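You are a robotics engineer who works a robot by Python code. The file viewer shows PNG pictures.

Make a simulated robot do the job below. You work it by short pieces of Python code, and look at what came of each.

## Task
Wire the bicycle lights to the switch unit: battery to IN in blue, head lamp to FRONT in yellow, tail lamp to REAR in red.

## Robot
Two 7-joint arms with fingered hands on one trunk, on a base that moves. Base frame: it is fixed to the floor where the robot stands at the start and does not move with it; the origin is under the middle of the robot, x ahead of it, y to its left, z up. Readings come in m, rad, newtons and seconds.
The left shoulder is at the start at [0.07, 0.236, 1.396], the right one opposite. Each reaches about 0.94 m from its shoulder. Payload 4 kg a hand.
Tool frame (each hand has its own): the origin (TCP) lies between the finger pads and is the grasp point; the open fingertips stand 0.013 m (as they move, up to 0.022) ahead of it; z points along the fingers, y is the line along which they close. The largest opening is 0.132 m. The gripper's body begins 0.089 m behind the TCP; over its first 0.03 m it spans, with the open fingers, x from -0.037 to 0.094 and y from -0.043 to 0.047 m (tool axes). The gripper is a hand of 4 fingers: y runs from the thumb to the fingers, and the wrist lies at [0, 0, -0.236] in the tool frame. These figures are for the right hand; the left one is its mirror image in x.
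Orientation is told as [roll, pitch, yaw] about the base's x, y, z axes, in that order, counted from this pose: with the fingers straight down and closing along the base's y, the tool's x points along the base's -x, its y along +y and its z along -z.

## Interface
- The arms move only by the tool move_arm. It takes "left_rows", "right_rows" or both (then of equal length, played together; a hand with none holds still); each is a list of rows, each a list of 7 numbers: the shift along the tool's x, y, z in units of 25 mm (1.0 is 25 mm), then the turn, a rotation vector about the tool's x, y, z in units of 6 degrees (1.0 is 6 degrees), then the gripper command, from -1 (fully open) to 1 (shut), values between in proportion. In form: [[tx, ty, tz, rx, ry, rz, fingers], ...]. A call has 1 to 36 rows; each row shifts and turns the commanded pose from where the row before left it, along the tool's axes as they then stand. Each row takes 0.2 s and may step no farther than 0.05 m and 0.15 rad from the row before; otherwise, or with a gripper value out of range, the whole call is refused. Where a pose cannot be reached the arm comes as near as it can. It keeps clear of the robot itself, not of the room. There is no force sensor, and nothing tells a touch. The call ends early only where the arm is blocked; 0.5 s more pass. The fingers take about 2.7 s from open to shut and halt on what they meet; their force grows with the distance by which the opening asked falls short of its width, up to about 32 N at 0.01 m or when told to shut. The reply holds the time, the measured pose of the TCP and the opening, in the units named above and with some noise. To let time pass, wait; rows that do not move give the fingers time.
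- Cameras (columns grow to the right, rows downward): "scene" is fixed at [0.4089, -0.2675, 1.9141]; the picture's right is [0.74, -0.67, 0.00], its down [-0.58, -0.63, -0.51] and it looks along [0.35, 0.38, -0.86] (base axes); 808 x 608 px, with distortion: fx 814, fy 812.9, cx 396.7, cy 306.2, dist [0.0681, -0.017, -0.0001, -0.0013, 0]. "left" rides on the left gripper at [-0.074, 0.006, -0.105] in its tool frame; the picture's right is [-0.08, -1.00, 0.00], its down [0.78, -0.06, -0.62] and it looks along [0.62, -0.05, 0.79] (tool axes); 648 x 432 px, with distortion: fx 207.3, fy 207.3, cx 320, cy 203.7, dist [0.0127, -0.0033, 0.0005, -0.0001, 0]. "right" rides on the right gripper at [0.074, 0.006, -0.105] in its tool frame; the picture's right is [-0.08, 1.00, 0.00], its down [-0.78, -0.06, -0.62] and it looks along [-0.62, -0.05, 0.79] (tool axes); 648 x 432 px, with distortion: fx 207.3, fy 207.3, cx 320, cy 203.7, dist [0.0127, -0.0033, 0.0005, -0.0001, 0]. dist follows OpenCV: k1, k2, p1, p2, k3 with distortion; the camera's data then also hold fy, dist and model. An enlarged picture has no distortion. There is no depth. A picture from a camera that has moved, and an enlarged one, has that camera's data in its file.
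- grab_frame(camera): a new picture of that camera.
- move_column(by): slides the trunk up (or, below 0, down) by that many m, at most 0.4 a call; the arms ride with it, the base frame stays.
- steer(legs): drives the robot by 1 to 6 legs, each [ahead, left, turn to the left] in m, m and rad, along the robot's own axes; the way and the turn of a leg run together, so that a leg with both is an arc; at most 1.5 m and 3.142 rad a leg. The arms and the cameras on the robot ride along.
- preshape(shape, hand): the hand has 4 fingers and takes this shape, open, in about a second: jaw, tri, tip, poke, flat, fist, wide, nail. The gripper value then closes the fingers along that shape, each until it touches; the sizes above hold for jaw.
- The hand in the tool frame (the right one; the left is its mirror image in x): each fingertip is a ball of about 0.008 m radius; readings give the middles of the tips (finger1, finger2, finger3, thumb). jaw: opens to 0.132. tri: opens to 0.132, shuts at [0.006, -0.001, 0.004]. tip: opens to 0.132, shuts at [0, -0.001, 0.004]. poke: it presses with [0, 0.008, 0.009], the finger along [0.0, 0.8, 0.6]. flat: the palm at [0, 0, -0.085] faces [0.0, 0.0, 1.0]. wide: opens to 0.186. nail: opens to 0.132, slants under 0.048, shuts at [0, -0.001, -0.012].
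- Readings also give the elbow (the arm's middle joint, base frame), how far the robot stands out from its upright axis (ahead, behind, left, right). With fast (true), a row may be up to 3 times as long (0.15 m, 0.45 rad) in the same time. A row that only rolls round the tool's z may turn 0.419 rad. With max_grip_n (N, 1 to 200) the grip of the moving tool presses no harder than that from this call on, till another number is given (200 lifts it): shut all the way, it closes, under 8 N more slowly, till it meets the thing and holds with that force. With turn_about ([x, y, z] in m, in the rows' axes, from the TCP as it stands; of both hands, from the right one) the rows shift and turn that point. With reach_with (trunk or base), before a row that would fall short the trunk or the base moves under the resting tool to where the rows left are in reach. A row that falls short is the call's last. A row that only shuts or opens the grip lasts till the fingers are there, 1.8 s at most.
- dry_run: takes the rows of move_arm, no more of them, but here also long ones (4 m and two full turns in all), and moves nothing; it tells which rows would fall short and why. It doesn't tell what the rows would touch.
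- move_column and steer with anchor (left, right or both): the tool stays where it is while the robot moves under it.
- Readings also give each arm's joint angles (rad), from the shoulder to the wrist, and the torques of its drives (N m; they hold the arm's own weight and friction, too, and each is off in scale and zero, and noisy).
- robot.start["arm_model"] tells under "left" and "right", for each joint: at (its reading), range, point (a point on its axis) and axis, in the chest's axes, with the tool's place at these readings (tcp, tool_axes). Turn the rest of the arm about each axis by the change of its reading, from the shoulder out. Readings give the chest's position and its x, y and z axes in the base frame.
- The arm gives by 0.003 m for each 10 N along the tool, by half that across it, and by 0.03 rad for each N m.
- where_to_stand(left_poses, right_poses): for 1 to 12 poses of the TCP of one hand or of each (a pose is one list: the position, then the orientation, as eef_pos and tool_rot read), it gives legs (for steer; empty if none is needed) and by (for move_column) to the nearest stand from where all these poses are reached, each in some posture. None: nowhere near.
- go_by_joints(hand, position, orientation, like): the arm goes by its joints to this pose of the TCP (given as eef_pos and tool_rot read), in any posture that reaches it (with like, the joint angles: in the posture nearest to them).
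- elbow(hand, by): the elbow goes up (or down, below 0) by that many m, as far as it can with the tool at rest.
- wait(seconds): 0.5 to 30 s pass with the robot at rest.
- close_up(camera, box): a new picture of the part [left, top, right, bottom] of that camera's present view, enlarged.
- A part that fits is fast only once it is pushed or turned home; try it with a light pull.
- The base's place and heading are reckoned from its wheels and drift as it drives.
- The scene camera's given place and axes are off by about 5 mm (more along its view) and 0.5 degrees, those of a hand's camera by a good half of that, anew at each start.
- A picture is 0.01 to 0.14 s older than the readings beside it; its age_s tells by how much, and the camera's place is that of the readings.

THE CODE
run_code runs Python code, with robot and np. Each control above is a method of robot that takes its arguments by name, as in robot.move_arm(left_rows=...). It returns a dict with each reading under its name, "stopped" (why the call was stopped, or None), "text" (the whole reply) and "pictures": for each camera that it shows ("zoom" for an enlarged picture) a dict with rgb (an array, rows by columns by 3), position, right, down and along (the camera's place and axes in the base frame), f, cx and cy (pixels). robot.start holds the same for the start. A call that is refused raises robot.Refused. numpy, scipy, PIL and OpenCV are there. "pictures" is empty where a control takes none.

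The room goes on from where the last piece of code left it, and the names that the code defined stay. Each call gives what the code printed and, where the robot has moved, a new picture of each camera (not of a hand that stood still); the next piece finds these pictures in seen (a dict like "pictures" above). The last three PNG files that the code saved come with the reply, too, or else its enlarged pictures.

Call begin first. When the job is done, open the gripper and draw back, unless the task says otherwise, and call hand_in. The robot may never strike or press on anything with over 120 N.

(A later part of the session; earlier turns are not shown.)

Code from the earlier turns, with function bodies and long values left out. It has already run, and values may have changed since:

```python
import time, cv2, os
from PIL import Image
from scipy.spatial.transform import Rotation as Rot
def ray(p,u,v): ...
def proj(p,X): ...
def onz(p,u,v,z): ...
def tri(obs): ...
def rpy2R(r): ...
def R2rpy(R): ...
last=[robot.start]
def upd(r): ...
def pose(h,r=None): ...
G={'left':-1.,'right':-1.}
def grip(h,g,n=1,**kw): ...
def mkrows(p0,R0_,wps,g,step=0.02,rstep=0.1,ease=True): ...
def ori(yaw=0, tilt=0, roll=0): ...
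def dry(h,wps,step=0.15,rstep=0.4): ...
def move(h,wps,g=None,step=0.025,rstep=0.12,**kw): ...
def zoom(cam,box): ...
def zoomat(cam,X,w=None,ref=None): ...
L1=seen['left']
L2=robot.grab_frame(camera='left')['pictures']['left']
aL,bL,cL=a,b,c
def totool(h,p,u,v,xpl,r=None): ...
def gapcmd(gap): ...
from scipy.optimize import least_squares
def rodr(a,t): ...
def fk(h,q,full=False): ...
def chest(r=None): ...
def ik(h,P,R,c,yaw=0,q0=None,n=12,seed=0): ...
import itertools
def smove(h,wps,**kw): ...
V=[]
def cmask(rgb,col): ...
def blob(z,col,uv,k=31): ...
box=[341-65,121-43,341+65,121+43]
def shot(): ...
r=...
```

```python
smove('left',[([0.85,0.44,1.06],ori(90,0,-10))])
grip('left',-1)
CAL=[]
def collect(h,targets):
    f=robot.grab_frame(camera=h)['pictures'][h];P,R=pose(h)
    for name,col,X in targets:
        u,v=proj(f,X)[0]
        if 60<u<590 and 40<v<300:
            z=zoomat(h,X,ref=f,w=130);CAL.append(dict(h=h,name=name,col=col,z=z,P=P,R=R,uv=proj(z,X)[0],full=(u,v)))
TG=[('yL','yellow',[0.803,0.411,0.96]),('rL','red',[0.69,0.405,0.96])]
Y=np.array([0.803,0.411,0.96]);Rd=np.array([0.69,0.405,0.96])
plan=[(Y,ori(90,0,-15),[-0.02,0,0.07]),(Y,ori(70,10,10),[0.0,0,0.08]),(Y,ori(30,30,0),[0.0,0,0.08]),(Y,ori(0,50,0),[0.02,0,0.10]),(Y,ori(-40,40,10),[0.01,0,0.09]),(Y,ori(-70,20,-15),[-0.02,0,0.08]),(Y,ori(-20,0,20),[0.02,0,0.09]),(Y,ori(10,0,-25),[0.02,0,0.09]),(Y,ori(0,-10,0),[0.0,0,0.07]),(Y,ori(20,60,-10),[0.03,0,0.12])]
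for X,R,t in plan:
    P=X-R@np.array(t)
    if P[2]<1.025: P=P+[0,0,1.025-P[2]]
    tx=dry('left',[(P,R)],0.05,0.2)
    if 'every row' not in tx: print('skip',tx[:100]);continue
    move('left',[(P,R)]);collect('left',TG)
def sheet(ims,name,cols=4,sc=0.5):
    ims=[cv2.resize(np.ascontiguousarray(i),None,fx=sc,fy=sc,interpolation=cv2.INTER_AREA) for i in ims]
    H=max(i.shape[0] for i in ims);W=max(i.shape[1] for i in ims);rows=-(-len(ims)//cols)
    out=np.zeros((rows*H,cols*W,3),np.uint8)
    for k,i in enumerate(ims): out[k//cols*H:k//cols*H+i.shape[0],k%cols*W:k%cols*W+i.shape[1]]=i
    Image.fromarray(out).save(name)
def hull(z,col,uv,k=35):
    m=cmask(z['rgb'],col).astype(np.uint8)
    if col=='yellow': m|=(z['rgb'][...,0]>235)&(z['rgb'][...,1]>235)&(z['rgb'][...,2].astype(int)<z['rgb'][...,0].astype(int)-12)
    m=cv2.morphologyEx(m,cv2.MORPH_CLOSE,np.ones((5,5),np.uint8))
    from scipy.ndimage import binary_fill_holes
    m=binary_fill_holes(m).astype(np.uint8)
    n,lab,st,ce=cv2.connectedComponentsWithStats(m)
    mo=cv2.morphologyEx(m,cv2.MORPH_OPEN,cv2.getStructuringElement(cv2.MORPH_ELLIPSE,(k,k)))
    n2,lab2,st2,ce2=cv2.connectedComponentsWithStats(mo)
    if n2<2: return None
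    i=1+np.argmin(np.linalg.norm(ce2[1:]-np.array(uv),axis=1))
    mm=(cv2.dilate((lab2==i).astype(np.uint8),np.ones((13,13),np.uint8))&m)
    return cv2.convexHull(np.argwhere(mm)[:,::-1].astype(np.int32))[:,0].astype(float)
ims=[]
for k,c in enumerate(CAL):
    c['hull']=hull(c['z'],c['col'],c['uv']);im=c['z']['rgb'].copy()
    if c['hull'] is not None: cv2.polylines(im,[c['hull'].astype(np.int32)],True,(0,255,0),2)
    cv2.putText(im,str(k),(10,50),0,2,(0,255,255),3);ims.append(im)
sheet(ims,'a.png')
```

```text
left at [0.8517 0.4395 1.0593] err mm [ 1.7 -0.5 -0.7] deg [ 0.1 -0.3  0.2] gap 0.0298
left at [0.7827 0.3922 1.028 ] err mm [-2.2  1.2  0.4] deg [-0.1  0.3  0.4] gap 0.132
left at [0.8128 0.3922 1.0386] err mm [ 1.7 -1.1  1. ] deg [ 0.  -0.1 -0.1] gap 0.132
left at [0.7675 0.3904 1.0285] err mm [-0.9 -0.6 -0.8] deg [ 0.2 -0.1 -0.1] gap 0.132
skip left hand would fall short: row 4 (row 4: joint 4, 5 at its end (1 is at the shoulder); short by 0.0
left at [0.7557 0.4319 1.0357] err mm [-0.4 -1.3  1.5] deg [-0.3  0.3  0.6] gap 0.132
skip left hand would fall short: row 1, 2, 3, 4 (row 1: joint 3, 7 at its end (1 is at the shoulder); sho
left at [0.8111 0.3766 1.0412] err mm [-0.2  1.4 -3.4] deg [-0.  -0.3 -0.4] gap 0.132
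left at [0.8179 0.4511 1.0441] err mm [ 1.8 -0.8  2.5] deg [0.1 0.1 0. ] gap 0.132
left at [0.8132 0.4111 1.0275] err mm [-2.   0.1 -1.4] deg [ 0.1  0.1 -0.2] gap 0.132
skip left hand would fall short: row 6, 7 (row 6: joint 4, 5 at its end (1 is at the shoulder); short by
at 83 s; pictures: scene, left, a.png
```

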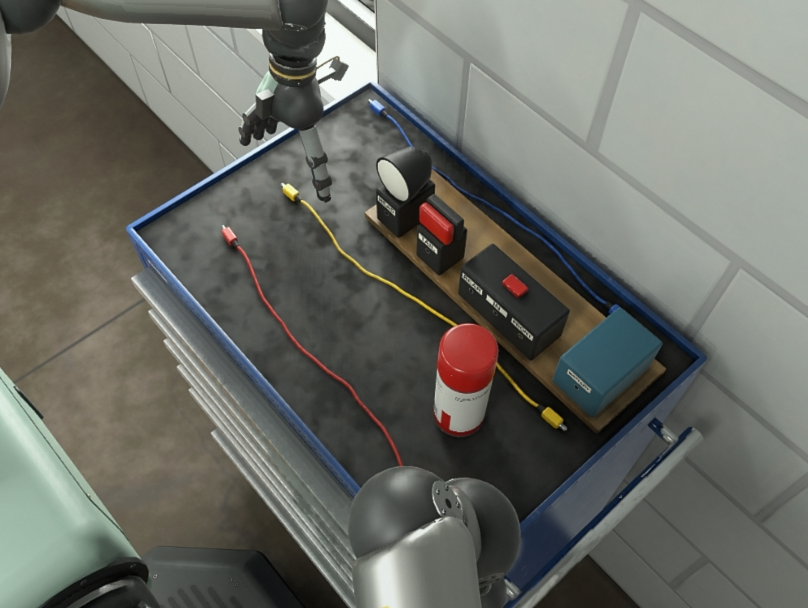

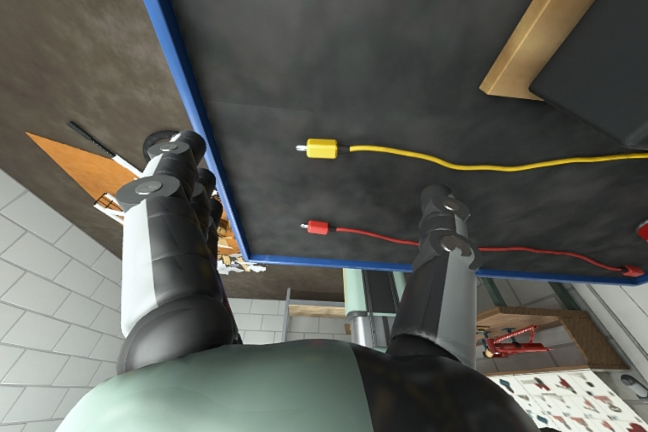

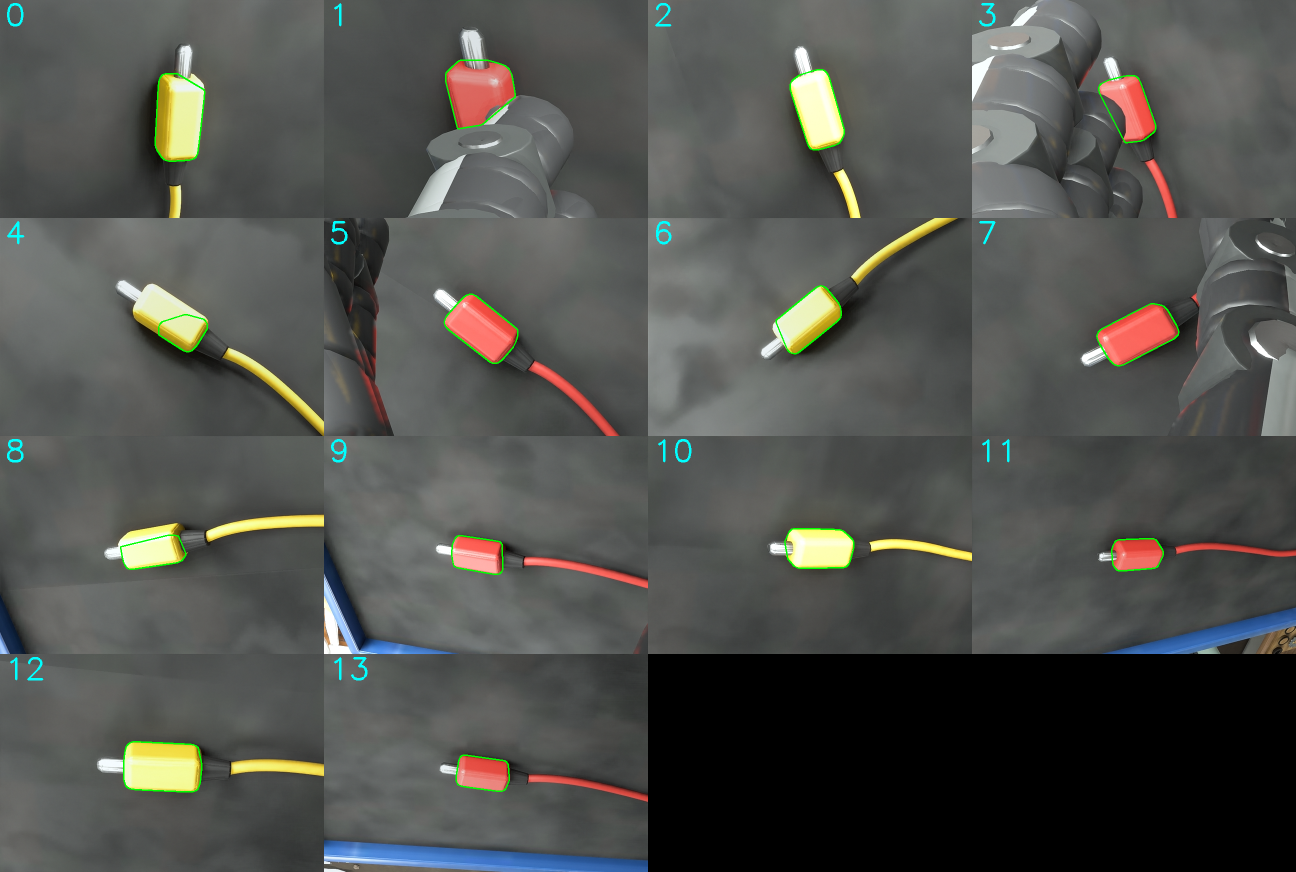

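```python
from scipy.ndimage import binary_fill_holes
def cmask(rgb,col):
    r,g,b=[rgb[...,i].astype(int) for i in range(3)]
    if col=='blue': return (b-r>45)&(b>95)
    if col=='yellow': return (np.minimum(r,g)-b>30)&(g>100)&(g>0.72*r)
    if col=='red': return (r-np.maximum(g,b)>45)&(r>100)
def hull(z,col,uv,k=35):
    m=cmask(z['rgb'],col).astype(np.uint8)
    m=cv2.morphologyEx(m,cv2.MORPH_CLOSE,np.ones((7,7),np.uint8))
    m=binary_fill_holes(m).astype(np.uint8)
    mo=cv2.morphologyEx(m,cv2.MORPH_OPEN,cv2.getStructuringElement(cv2.MORPH_ELLIPSE,(k,k)))
    n2,lab2,st2,ce2=cv2.connectedComponentsWithStats(mo)
    if n2<2: return None
    i=1+np.argmin(np.linalg.norm(ce2[1:]-np.array(uv),axis=1))
    mm=(cv2.dilate((lab2==i).astype(np.uint8),np.ones((13,13),np.uint8))&m)
    return cv2.convexHull(np.argwhere(mm)[:,::-1].astype(np.int32))[:,0].astype(float)
ims=[]
for k,c in enumerate(CAL):
    c['hull']=hull(c['z'],c['col'],c['uv']);im=c['z']['rgb'].copy()
    cv2.polylines(im,[c['hull'].astype(np.int32)],True,(0,255,0),2)
    cv2.putText(im,str(k),(10,50),0,2,(0,255,255),3);ims.append(im)
sheet(ims,'a.png')
ANG=np.linspace(0,2*np.pi,24,endpoint=False);NN=np.stack([np.cos(ANG),np.sin(ANG)],1)
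SG=np.array(list(itertools.product((-1,1),repeat=3)),float)
def corr(z,m,dp=np.zeros(3)):
    # m: shift (camera axes) and turn (camera axes) of the camera
    C=np.stack([z['right'],z['down'],z['along']],1);o=dict(z)
    o['position']=np.array(z['position'])+C@m[:3]+dp;C=C@Rot.from_rotvec(m[3:]).as_matrix()
    o['right'],o['down'],o['along']=C.T;return o
def pin(z,X):
    X=np.atleast_2d(X)-z['position'];d=X@z['along']
    return np.stack([z['cx']+z['f']*(X@z['right'])/d,z['cy']+z['f']*(X@z['down'])/d],1),d
def support(z,c,Rp,dims,rad=0.0025):
    X=c+(SG*(np.array(dims)/2-rad))@Rp.T;uv,d=pin(z,X)
    xy=(uv-[z['cx'],z['cy']])/z['f']
    return np.max(uv@NN.T+rad*z['f']/d[:,None]*np.sqrt(1+(xy@NN.T)**2),0)
def Rz(a): return rodr(np.array([0,0,1.]),a)
use=[c for k,c in enumerate(CAL) if k not in (1,3)]
for k in (1,2):
    z=V[k][1];use.append(dict(name='bL',z=z,hull=hull(z,'blue',(330,210)),P=np.array([k,0,0.])))
keys=sorted({tuple(c['P']) for c in use})
def res(x):
    m=x[:6];zc=x[6];dims=x[7:10];pl={'yL':x[10:13],'rL':x[13:16],'bL':x[16:19]};dp=x[19:].reshape(-1,3);out=[]
    for c in use:
        z=corr(c['z'],m,dp[keys.index(tuple(c['P']))]);q=pl[c['name']]
        out.append((support(z,np.array([q[0],q[1],zc]),Rz(q[2]),dims)-np.max(c['hull']@NN.T,0))/2.5)
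    return np.r_[np.concatenate(out),m[:3]/0.003,m[3:]/0.005,dp.ravel()/0.0008]
x0=np.r_[np.zeros(6),0.96,0.026,0.016,0.014,0.803,0.411,1.6,0.69,0.405,1.45,1.016,0.452,1.57,np.zeros(3*len(keys))]
s=least_squares(res,x0,x_scale=0.001,loss='soft_l1');x=s.x
sd=np.sqrt(np.diag(np.linalg.inv(s.jac.T@s.jac)))
print('mount',x[:6],sd[:6]);print('zc',x[6],sd[6],'dims',x[7:10],sd[7:10]);print(x[10:19]);print(x[19:].reshape(-1,3)*1000, np.std(s.fun[:24*len(use)]))
```

```text
mount [ 0.0004 -0.0011  0.0018  0.0048 -0.0048 -0.0064] [0.001  0.0014 0.0026 0.0038 0.0035 0.0059]
zc 0.9676069712983768 0.0017943079948896715 dims [0.0245 0.012  0.0125] [0.0004 0.0002 0.0003]
[0.8057 0.4111 1.6299 0.6938 0.4068 1.4384 1.0121 0.4546 1.5511]
[[ 1.2719  0.6877 -0.9706]
 [-0.3956  0.191  -0.2137]
 [-0.4404  0.8562  2.2626]
 [ 1.4866 -1.8539  2.3229]
 [ 2.6087  1.4908 10.3068]
 [-2.2325 -0.9252 -0.074 ]
 [-1.1302 -1.1519  0.0946]
 [ 0.1293  0.1752 -2.6665]
 [-0.1293 -0.1752 -1.9217]] 1.4456001365886386
at 83 s; pictures: a.png
```

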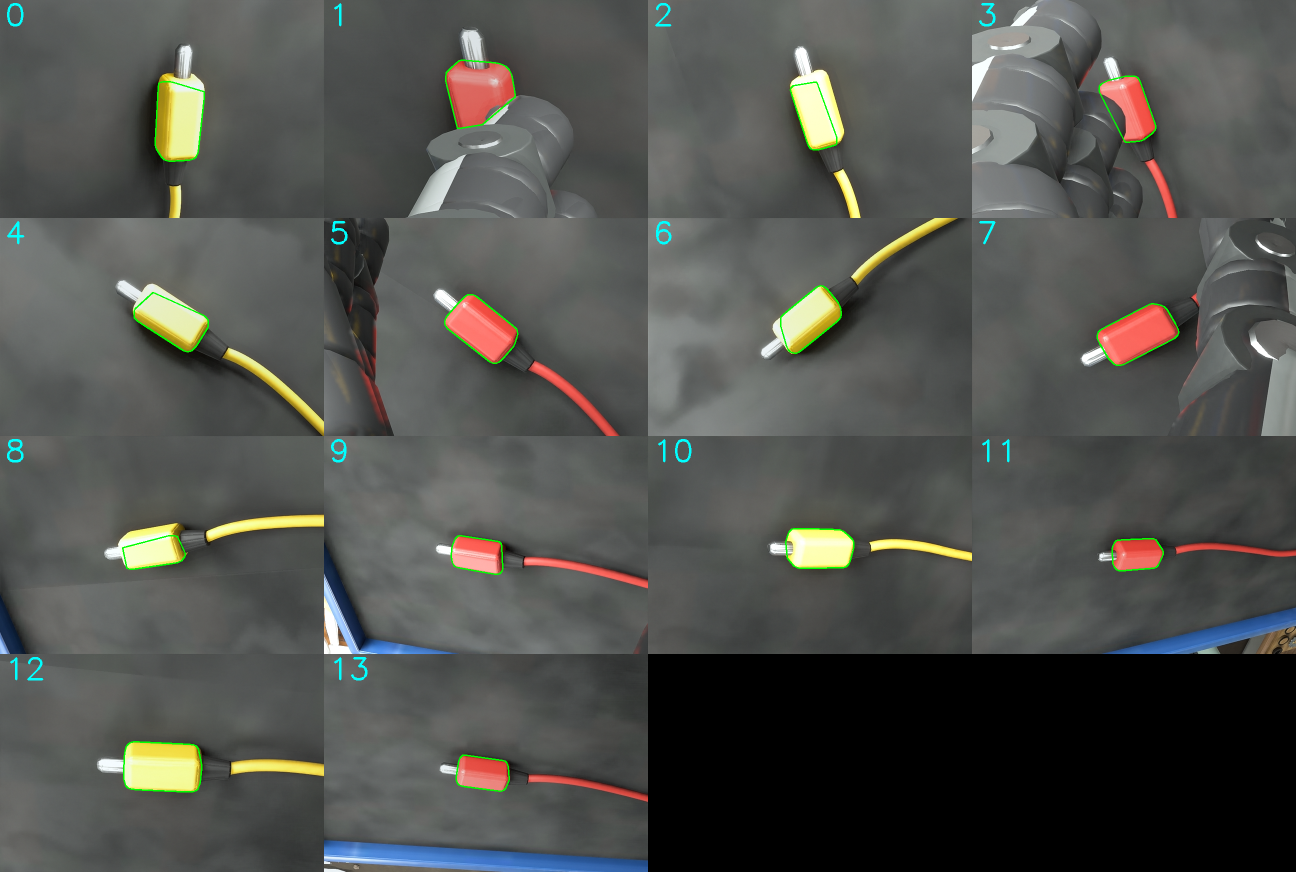

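```python
def hull(z,col,X):
    uv,d=pin(z,np.array(X,float));uv=uv[0];k=int(0.0072*z['f']/d[0])|1
    mc=cmask(z['rgb'],col)
    m=mc|((z['rgb'][...,0]>205)&(z['rgb'][...,1]>205)) if col=='yellow' else mc
    m=cv2.morphologyEx(m.astype(np.uint8),cv2.MORPH_CLOSE,np.ones((5,5),np.uint8))
    m=binary_fill_holes(m).astype(np.uint8)
    mo=cv2.morphologyEx(m,cv2.MORPH_OPEN,cv2.getStructuringElement(cv2.MORPH_ELLIPSE,(k,k)))
    n2,lab2,st2,ce2=cv2.connectedComponentsWithStats(mo)
    if n2<2: return None
    i=1+np.argmin(np.linalg.norm(ce2[1:]-np.array(uv),axis=1));b=(lab2==i)
    mm=b|(cv2.dilate(b.astype(np.uint8),np.ones((7,7),np.uint8)).astype(bool)&mc)
    return cv2.convexHull(np.argwhere(mm)[:,::-1].astype(np.int32))[:,0].astype(float)
ims=[]
XX={'yL':Y,'rL':Rd,'bL':[1.015,0.453,0.963]};CC={'yL':'yellow','rL':'red','bL':'blue'}
for k,c in enumerate(use):
    c['hull']=hull(c['z'],CC[c['name']],XX[c['name']]);im=c['z']['rgb'].copy()
    cv2.polylines(im,[c['hull'].astype(np.int32)],True,(0,255,0),2)
    cv2.putText(im,str(k),(10,50),0,2,(0,255,255),3);ims.append(im)
sheet(ims,'a.png')
s=least_squares(res,x0,x_scale=0.001);x=s.x
sd=np.sqrt(np.diag(np.linalg.inv(s.jac.T@s.jac)))
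print('mount',x[:6],sd[:6]);print('zc',x[6],sd[6],'dims',x[7:10],sd[7:10]);print(x[10:19]);print(x[19:].reshape(-1,3)*1000, np.std(s.fun[:24*len(use)].reshape(-1,24),axis=1))
```

```text
mount [-0.0003 -0.0015  0.0016 -0.     -0.0021 -0.0054] [0.0006 0.001  0.0021 0.0027 0.0025 0.0036]
zc 0.9668281348036807 0.00081431990244464 dims [0.0251 0.0127 0.0116] [0.0003 0.0002 0.0003]
[0.8061 0.4119 1.607  0.6927 0.407  1.4365 1.0132 0.4542 1.5531]
[[ 1.0375  0.7497  0.0135]
 [-0.2865  0.4293  0.4449]
 [ 0.4172  0.6895  0.1632]
 [-0.0744 -1.306  -0.1422]
 [-0.387  -0.2888 -0.0909]
 [-0.8299 -0.3387  0.0007]
 [ 0.1231  0.065   0.1521]
 [-0.0531  0.0807 -0.5649]
 [ 0.0531 -0.0807  0.0234]] [0.1621 0.4617 0.5735 0.3276 0.4459 0.2124 1.2612 0.702  0.2873 0.4506 0.4846 0.4126 0.21   0.1284]
at 83 s; pictures: a.png
```

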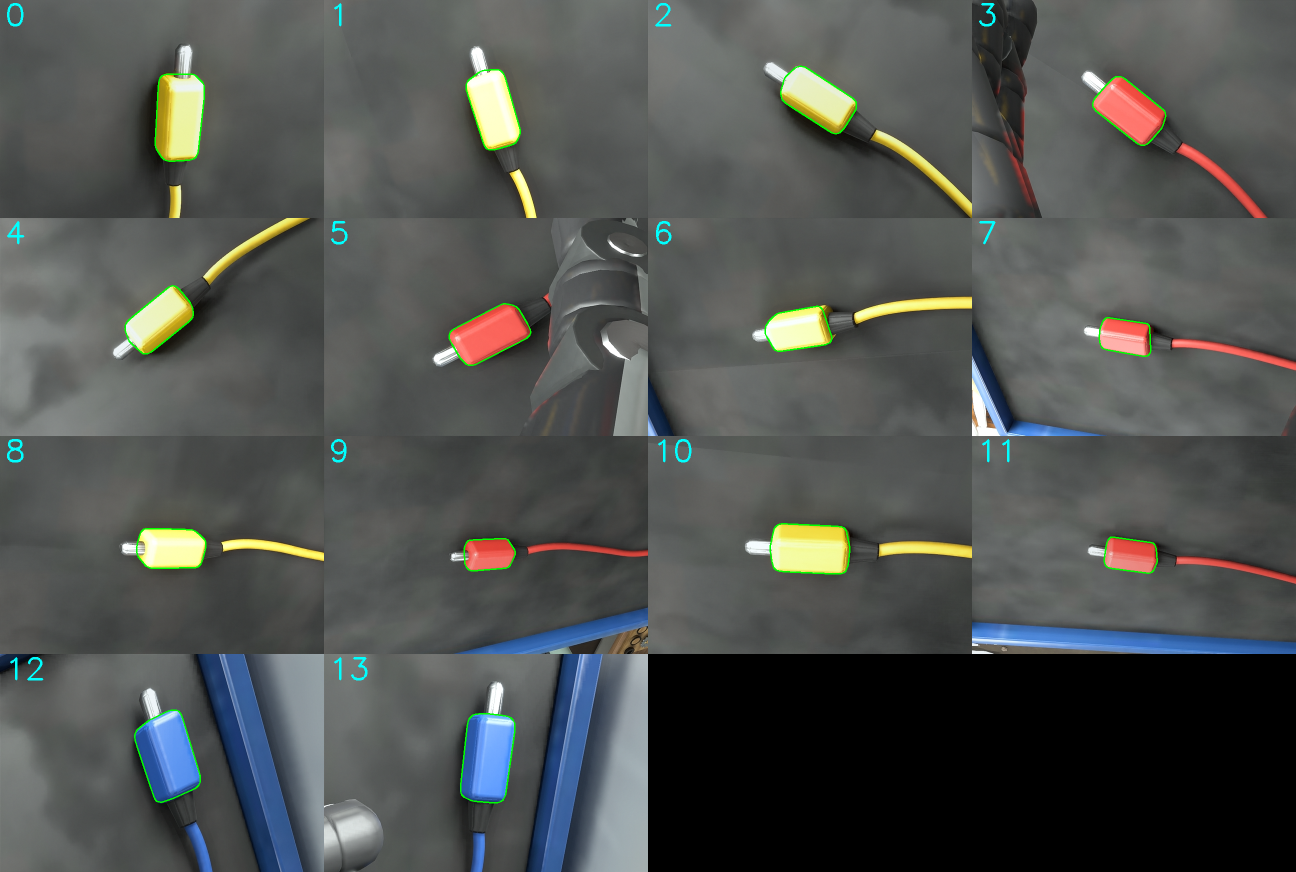

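```python
MOUNT={'left':x[:6].copy(),'right':np.zeros(6)};DIMS=np.array([0.025,0.0127,0.0118]);ZC=0.9668;ZT=0.961
def cz(h,X,w=130):
    f=robot.grab_frame(camera=h)['pictures'][h]
    z=zoomat(h,X,w=w,ref=corr(f,MOUNT[h])); return corr(z,MOUNT[h])
W=[]
for P,R in [([0.88,0.45,1.10],ori(20,30,0)),([0.95,0.44,1.05],ori(70,20,-10)),([0.93,0.45,1.16],ori(70,10,-10))]:
    smove('left',[(P,R)])
    W.append(cz('left',[1.064,0.3116,1.12],w=160))
```

```text
left at [0.8805 0.4502 1.0997] err mm [ 0.5  0.2 -0.3] deg [-0.6  0.   0.2] gap 0.132
left at [0.9504 0.4396 1.0518] err mm [ 0.4 -0.4  1.8] deg [ 0.6  0.  -0.1] gap 0.132
left at [0.9304 0.4518 1.1592] err mm [ 0.4  1.8 -0.8] deg [-0.1 -0.   0.2] gap 0.132
at 89 s; pictures: scene, left, 156_zoom.png, 160_zoom.png, 164_zoom.png
```

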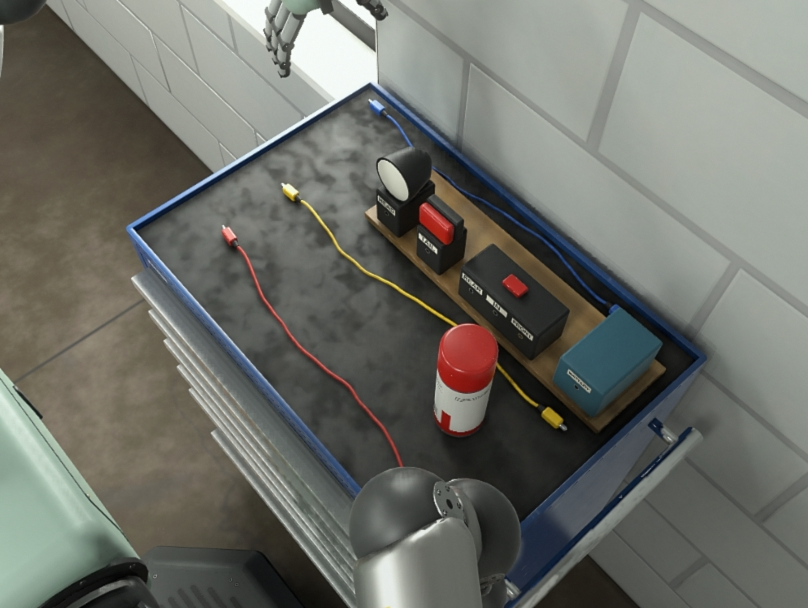

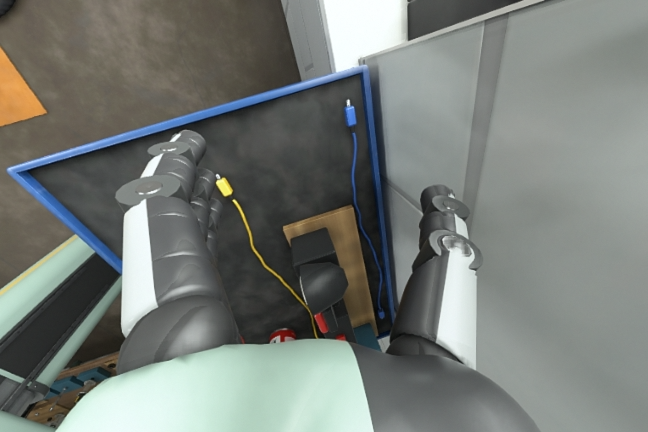

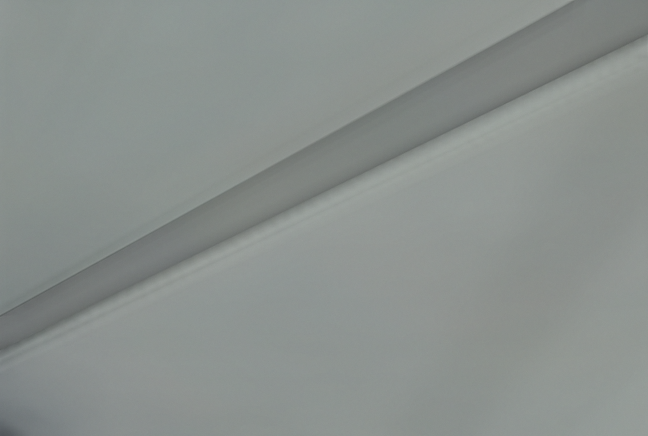

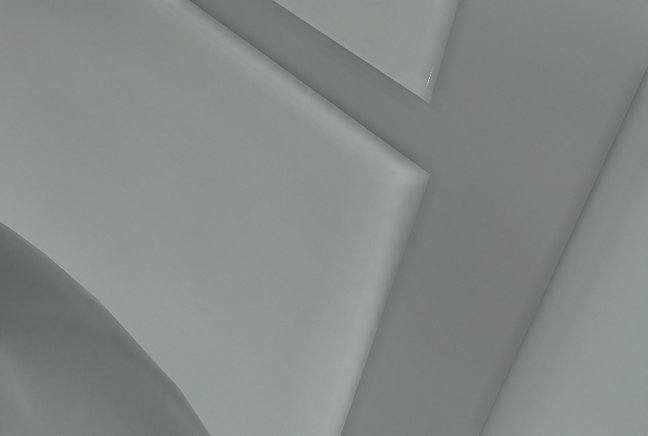

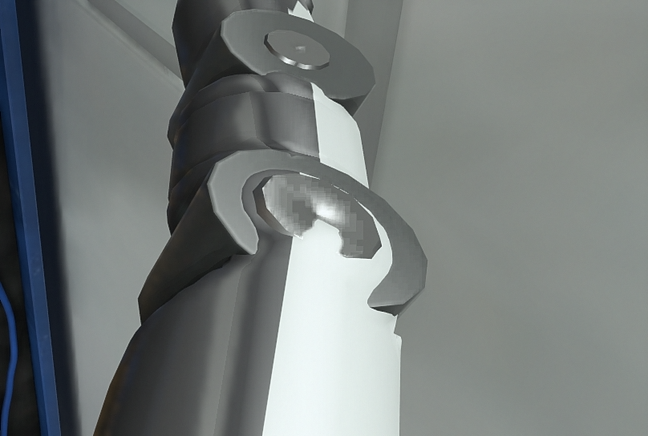

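```python
o,d1=ray(W[0],0,355);_,d2=ray(W[0],648,33);n=np.cross(d1,d2)
o2,d=ray(W[1],430,175);print(o2+d*((o-o2)@n)/(d@n))
print(tri([(corr(L1,MOUNT['left']),318,12),(corr(L2,MOUNT['left']),452,39)]))
print(tri([(corr(L2,MOUNT['left']),452,39),(W[1],430,175)]))
print('blue in old frame',onz(corr(aL,MOUNT['left']),226,227,ZC),onz(corr(aL,MOUNT['left']),399,242,ZC))
zz=corr(V[2][1],MOUNT['left'])
print('blue new',onz(zz,345,56,ZC),onz(zz,311,354,ZC))
print('rim floor',onz(zz,441,200,ZT),'rim top in',[onz(zz,479,200,z) for z in (0.971,0.975)],'out',[onz(zz,521,200,z) for z in (0.971,0.975)])
```

```text
[1.0611 0.3208 1.1191]
(array([1.0682, 0.3138, 1.1169]), [0.0009, 0.0009])
(array([1.068 , 0.3133, 1.1171]), [0.001, 0.001])
blue in old frame [1.0138 0.4755 0.9668] [1.0133 0.4312 0.9668]
blue new [1.0137 0.476  0.9668] [1.0135 0.4318 0.9668]
rim floor [1.036  0.4572 0.961 ] rim top in [array([1.0376, 0.4577, 0.971 ]), array([1.0355, 0.4577, 0.975 ])] out [array([1.0452, 0.4583, 0.971 ]), array([1.0428, 0.4583, 0.975 ])]
at 89 s; pictures: none, as the robot has not moved
```

```python
def fitplug(z,col,X0,yaw0,zc=None,show=None):
    hl=hull(z,col,X0);so=np.max(hl@NN.T,0);zc=ZC if zc is None else zc
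    best=None
    for dy in (0,0.5,-0.5):
        s=least_squares(lambda q:support(z,np.array([q[0],q[1],zc]),Rz(q[2]),DIMS)-so,[X0[0],X0[1],yaw0+dy],x_scale=[.001,.001,.05])
        if best is None or s.cost<best.cost: best=s
    s=best;q=s.x
    q[2]=yaw0+(q[2]-yaw0+np.pi/2)%np.pi-np.pi/2
    if show:
        im=z['rgb'].copy();cv2.polylines(im,[hl.astype(np.int32)],True,(0,255,0),1)
        c=np.array([q[0],q[1],zc]);a=Rz(q[2])[:,0]
        for t in (-0.0225,0,0.0225): cv2.circle(im,tuple(int(v) for v in pin(z,c+a*t)[0][0]),3,(255,0,255),-1)
        Image.fromarray(im).save(show)
    print('plug',q[:2],'yaw',round(np.degrees(q[2]),1),'rms px',round(np.std(s.fun),1))
    return np.array([q[0],q[1],zc]),q[2]
PC=np.array([0,-0.001,0.005])
Rb=ori(89,0,-12)
smove('left',[([0.95,0.454,1.05],Rb)])
r=grip('left',gapcmd(0.0215));print(r['left_fingertips'],r['left_finger_gap'])
smove('left',[(np.array([1.005,0.454,1.01])-Rb@PC,Rb)])
r=smove('left',[(np.array([1.012,0.454,0.992])-Rb@PC,Rb)],step=0.01)
z=cz('left',[1.0135,0.454,ZC],w=200)
P,R=pose('left');print([P+R@np.array(t) for t in r['left_fingertips']])
```

```text
left at [0.9498 0.4562 1.05  ] err mm [-0.2  2.2  0. ] deg [-0.2  0.  -0.5] gap 0.132
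[[-0.0228, 0.0177, 0.0049], [0.0002, 0.0182, 0.0047], [0.0236, 0.0179, 0.005], [-0.0009, -0.0198, 0.0029]] 0.0212
left at [1.0039 0.4534 1.0149] err mm [ 0.9 -0.6  0.2] deg [-0.1  0.1 -0. ] gap 0.0215
left at [1.0086 0.4538 0.9964] err mm [-1.4 -0.2 -0.3] deg [ 0.4 -0.2 -0. ] gap 0.0215
[array([0.9927, 0.4769, 0.988 ]), array([0.991 , 0.4542, 0.9873]), array([0.9917, 0.4306, 0.9876]), array([1.0287, 0.4533, 0.9965])]
at 97 s; pictures: scene, left, 174_zoom.png
```

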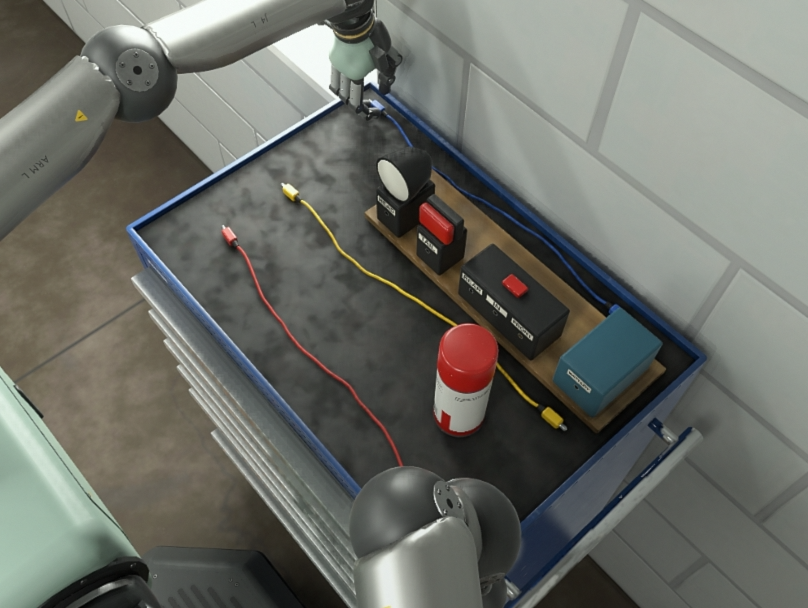

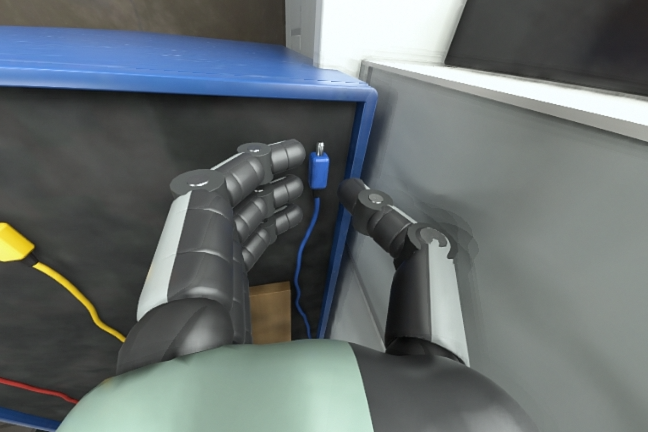

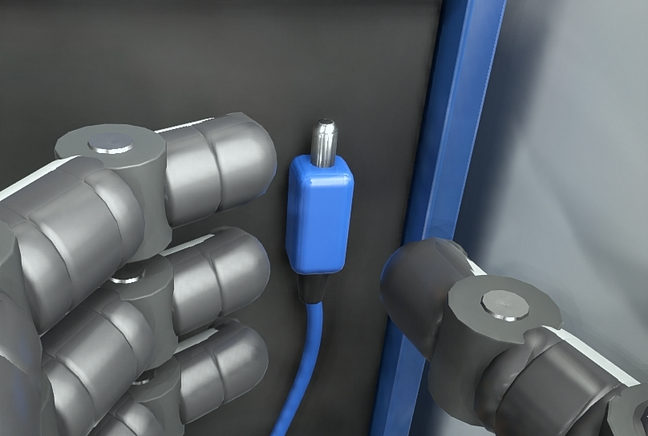

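```python
c,yw=fitplug(z,'blue',[1.0135,0.454,ZC],1.55)
r=move('left',[(np.array([c[0]-0.002,c[1],0.9730])-Rb@PC,Rb)],step=0.006)
P,R=pose('left');print([P+R@np.array(t) for t in r['left_fingertips']],r['left_joint torques'])
z=cz('left',c,w=200)
r=grip('left',gapcmd(0.004),n=3,max_grip_n=8);print(r['left_fingertips'],r['left_finger_gap'])
z=cz('left',c,w=200)
```

```text
plug [1.0126 0.454 ] yaw 88.1 rms px 0.9
left at [1.0101 0.453  0.9778] err mm [ 1.5 -1.   0.1] deg [-0.3 -0.   0. ] gap 0.0215
[array([0.9942, 0.476 , 0.9692]), array([0.994 , 0.4533, 0.9686]), array([0.9932, 0.4296, 0.9693]), array([1.0302, 0.4526, 0.9779])] [26.88, -0.91, 1.5, -3.7, 0.45, -0.15, -0.2]
[[-0.0232, 0.0102, 0.005], [-0.0001, 0.0135, 0.0064], [0.0226, 0.0098, 0.0044], [-0.0001, -0.0122, 0.0029]] 0.0092
at 100 s; pictures: scene, left, 178_zoom.png, 181_zoom.png
```

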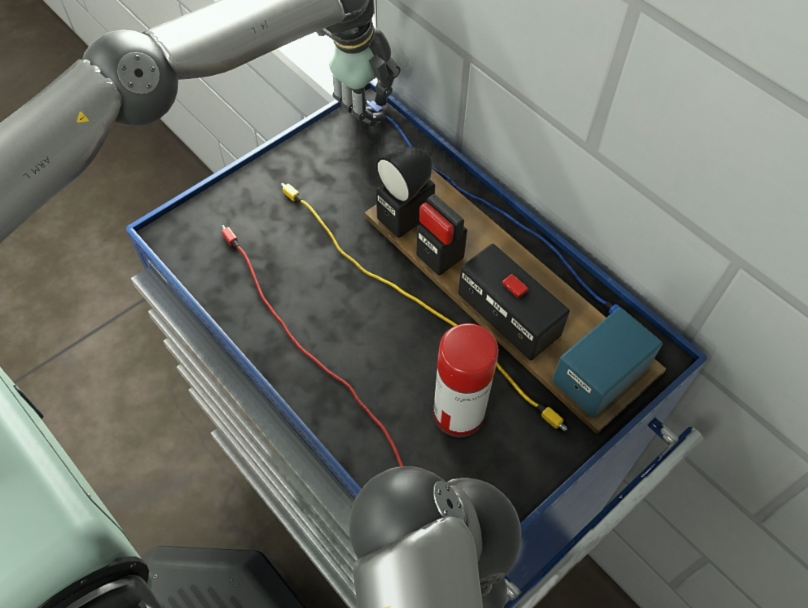

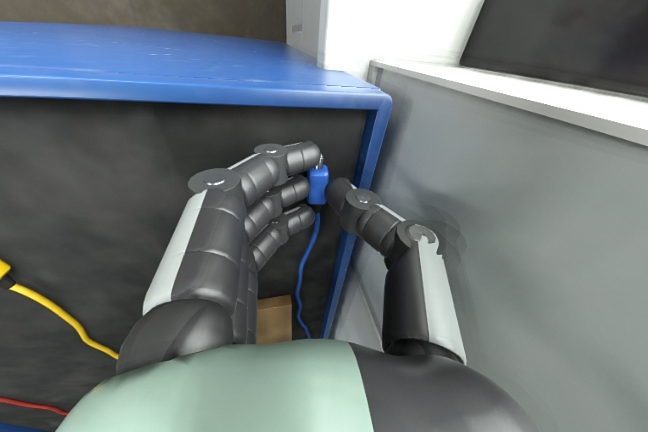

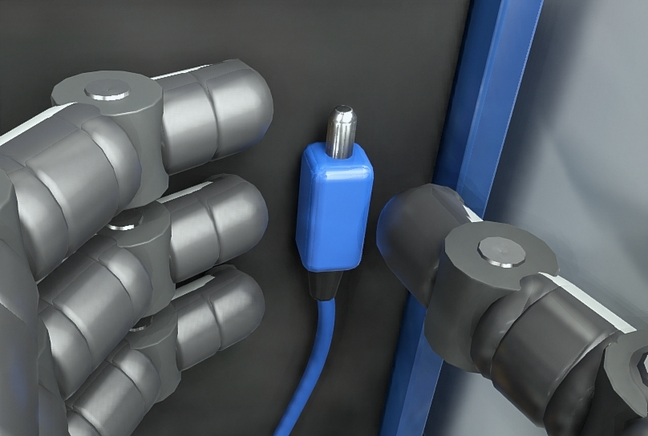

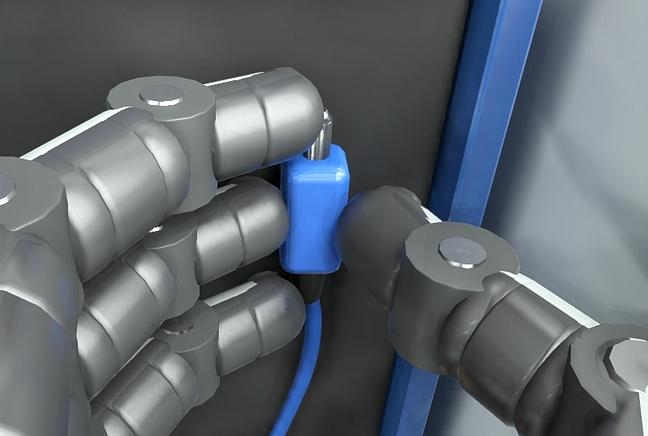

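```python
P,R=pose('left')
move('left',[(P+[-0.02,0,0.0],Rb),(P+[-0.055,0,0.012],Rb)],step=0.006)
r=last[0];print(r['left_fingertips'])
z=cz('left',pose('left')[0]+Rb@PC,w=200)
```

```text
left at [0.9537 0.4532 0.9894] err mm [-1.4  0.4 -0.9] deg [0.  0.1 0.3] gap 0.0089
[[-0.0232, 0.008, 0.0042], [-0.0001, 0.0135, 0.0064], [0.0232, 0.0086, 0.0023], [-0.0001, -0.0122, 0.0029]]
at 103 s; pictures: scene, left, 185_zoom.png
```

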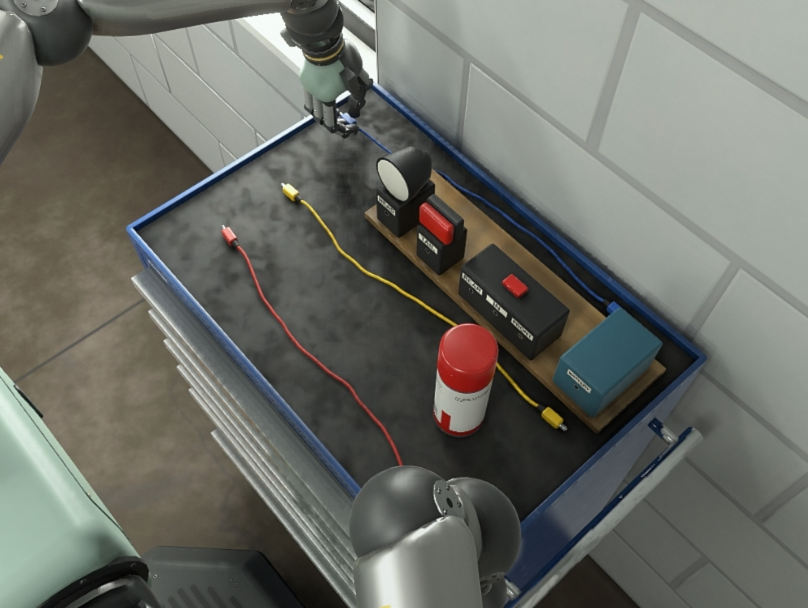

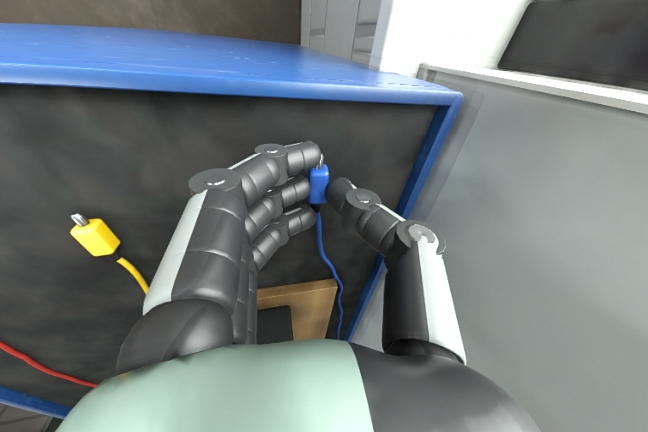

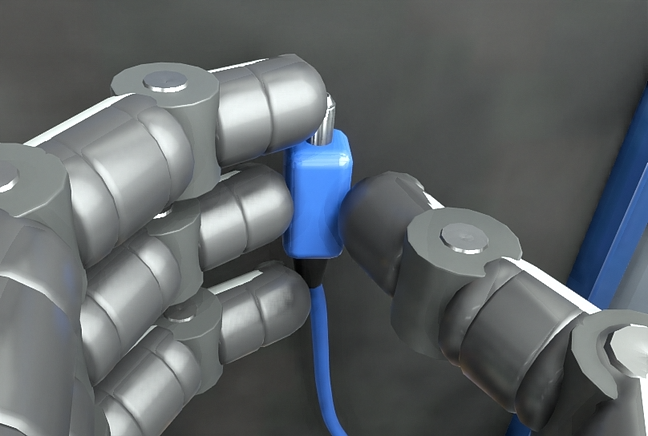

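```python
P,R=pose('left')
move('left',[(np.array([P[0],P[1],0.9782]),Rb)],step=0.006)
grip('left',gapcmd(0.028),n=2)
P,R=pose('left')
Rv=ori(90,0,0)
move('left',[(P+[0,0,0.02],Rb),(np.array([P[0]+0.002,P[1]-0.01,1.0]),Rv)],step=0.01)
z=cz('left',[0.957,0.454,ZC],w=160)
c,yw=fitplug(z,'blue',[0.957,0.454,ZC],1.55,show='a.png')
```

```text
left at [0.954  0.4528 0.979 ] err mm [ 0.3 -0.4  0.8] deg [ 0.1  0.3 -0.1] gap 0.0089
left at [0.955  0.4436 1.001 ] err mm [-1.   1.3  1. ] deg [ 0.1 -1.9 -0.1] gap 0.0285
plug [0.9543 0.4553] yaw 107.6 rms px 1.1
at 107 s; pictures: scene, left, a.png
```

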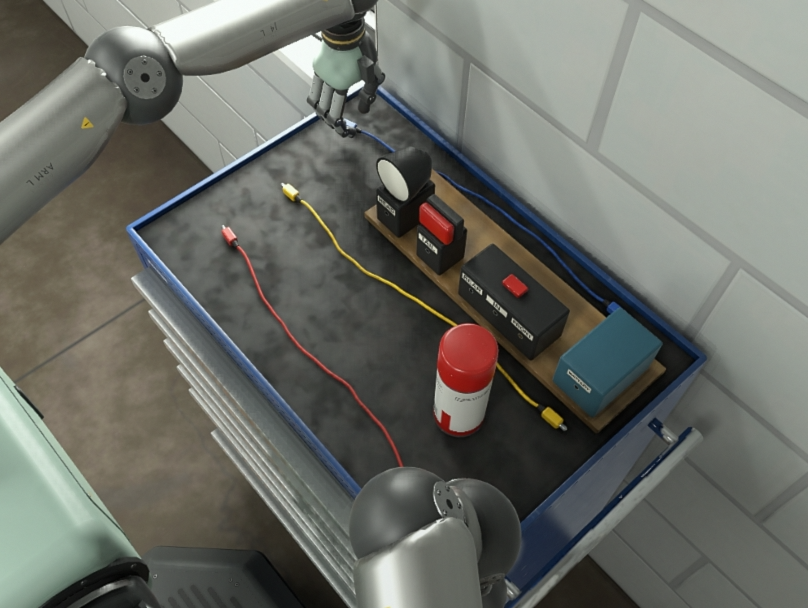

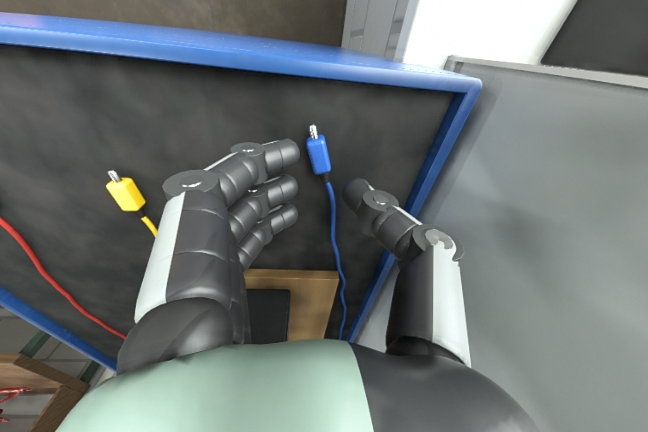

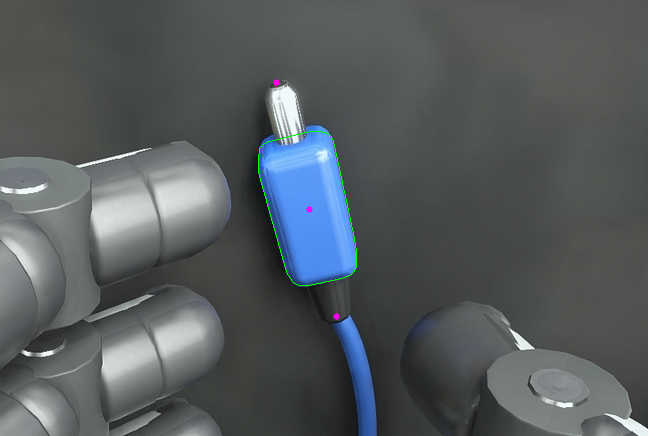

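```python
print(last[0]['left_joint angles'],last[0]['left_elbow'])
Rv=ori(np.degrees(yw)-2,0,-3)
smove('left',[(np.array([c[0],c[1],0.995])-Rv@PC,Rv)],step=0.01)
r=smove('left',[(np.array([c[0],c[1],0.9705])-Rv@PC,Rv)],step=0.006)
r=grip('left',1,n=3,max_grip_n=15);print(r['left_fingertips'],r['left_finger_gap'])
P,R=pose('left')
r=move('left',[(P+[0,0,0.03],Rv)],step=0.008)
z=cz('left',pose('left')[0]+Rv@PC,w=200)
wp=[([0.94,0.52,1.10],ori(90,0,-20)),([0.92,0.62,1.2],ori(80,0,-35)),([0.90,0.72,1.28],ori(70,0,-45))]
print(dry('left',wp,0.05,0.2))
```

```text
[1.847, 0.129, -2.541, 0.489, -1.299, 0.93, -1.199] [0.638, 0.4121, 1.2939]
left at [0.9543 0.4542 0.9988] err mm [ 1.2 -0.8 -1.1] deg [-0.3  0.1  0.1] gap 0.0285
left at [0.9523 0.456  0.9758] err mm [-0.8  1.   0.4] deg [ 0.3 -0.3 -0. ] gap 0.0288
[[-0.0229, 0.0062, 0.0046], [-0.0001, 0.0112, 0.0048], [0.023, 0.0065, 0.0054], [-0.0006, -0.0142, 0.0025]] 0.0077
left at [0.9536 0.4557 1.0038] err mm [ 1.2 -0.6 -1.5] deg [-0.1  0.2  0. ] gap 0.0078
every row is in reach
left fingertips at the last pose, as now bent (base frame): [[0.906, 0.743, 1.277], [0.893, 0.723, 1.268], [0.889, 0.7, 1.273], [0.908, 0.717, 1.289]]
at 113 s; pictures: scene, left, 200_zoom.png
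```

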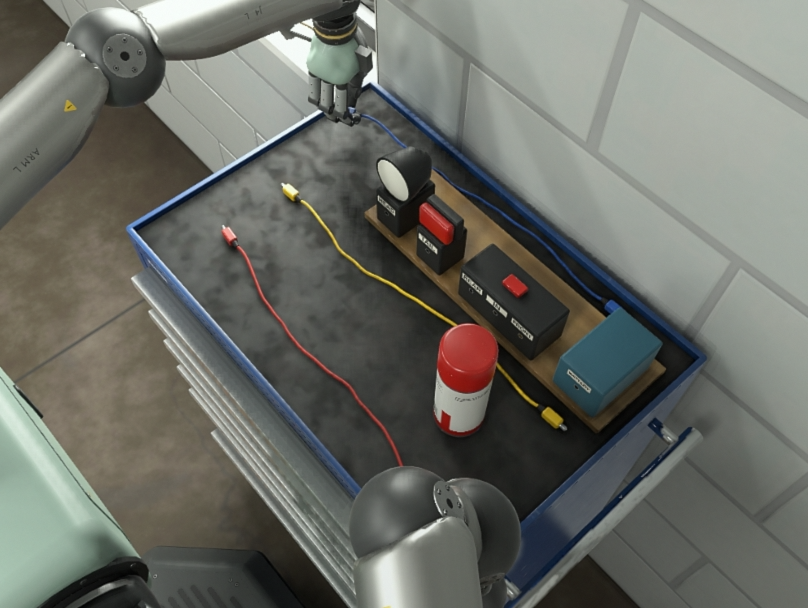

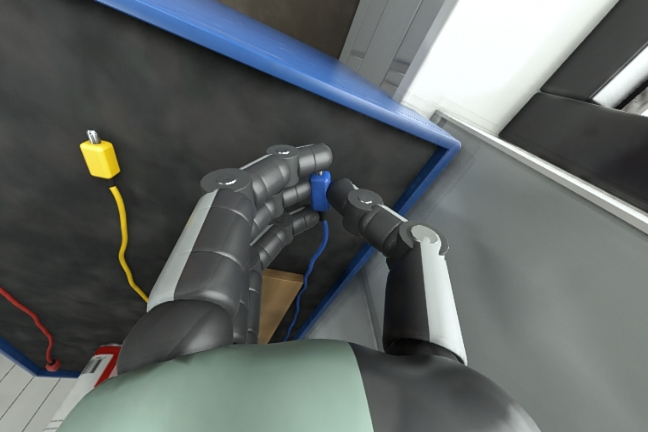

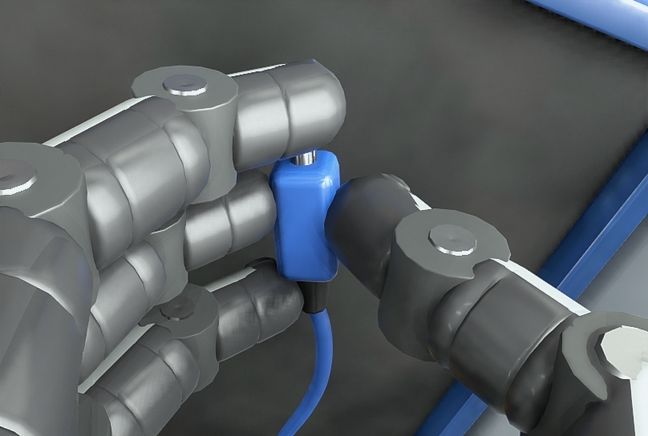

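```python
print(totool('left',z,305,218,0.0))
wp=[([0.96,0.52,1.08],ori(95,0,-20)),([0.95,0.62,1.15],ori(85,0,-35))]
r=smove('left',wp,step=0.012);print(r['left_joint angles'])
```

```text
[0.     0.0027 0.0046]
left at [0.9498 0.6209 1.1503] err mm [-0.2  0.9  0.3] deg [ 0.  -0.2 -0.2] gap 0.0074
[2.265, 0.937, -2.159, 1.248, -1.065, 0.253, -1.293]
at 118 s; pictures: scene, left
```

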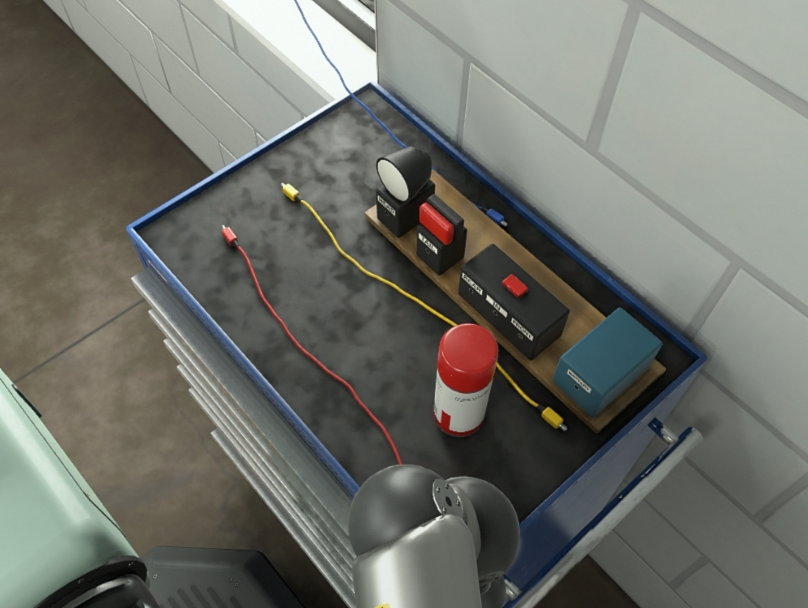

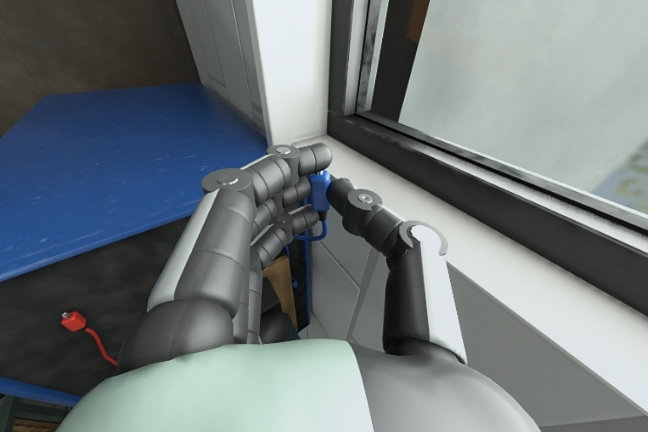

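```python
wp=[([0.93,0.70,1.20],ori(80,0,-40)),([0.90,0.76,1.22],ori(75,0,-40))]
r=smove('left',wp,step=0.012);print(r['left_joint angles'])
r=upd(robot.move_column(by=0.10));print(r['left_eef_pos'],r['left_finger_gap'])
```

```text
left at [0.8979 0.7597 1.2193] err mm [-2.1 -0.3 -0.7] deg [-0.3  0.2  0.5] gap 0.0073
[2.365, 0.956, -2.262, 0.756, -1.204, 0.634, -1.904]
[0.8996, 0.7601, 1.3169] 0.0073
at 124 s; pictures: scene, right, left
```

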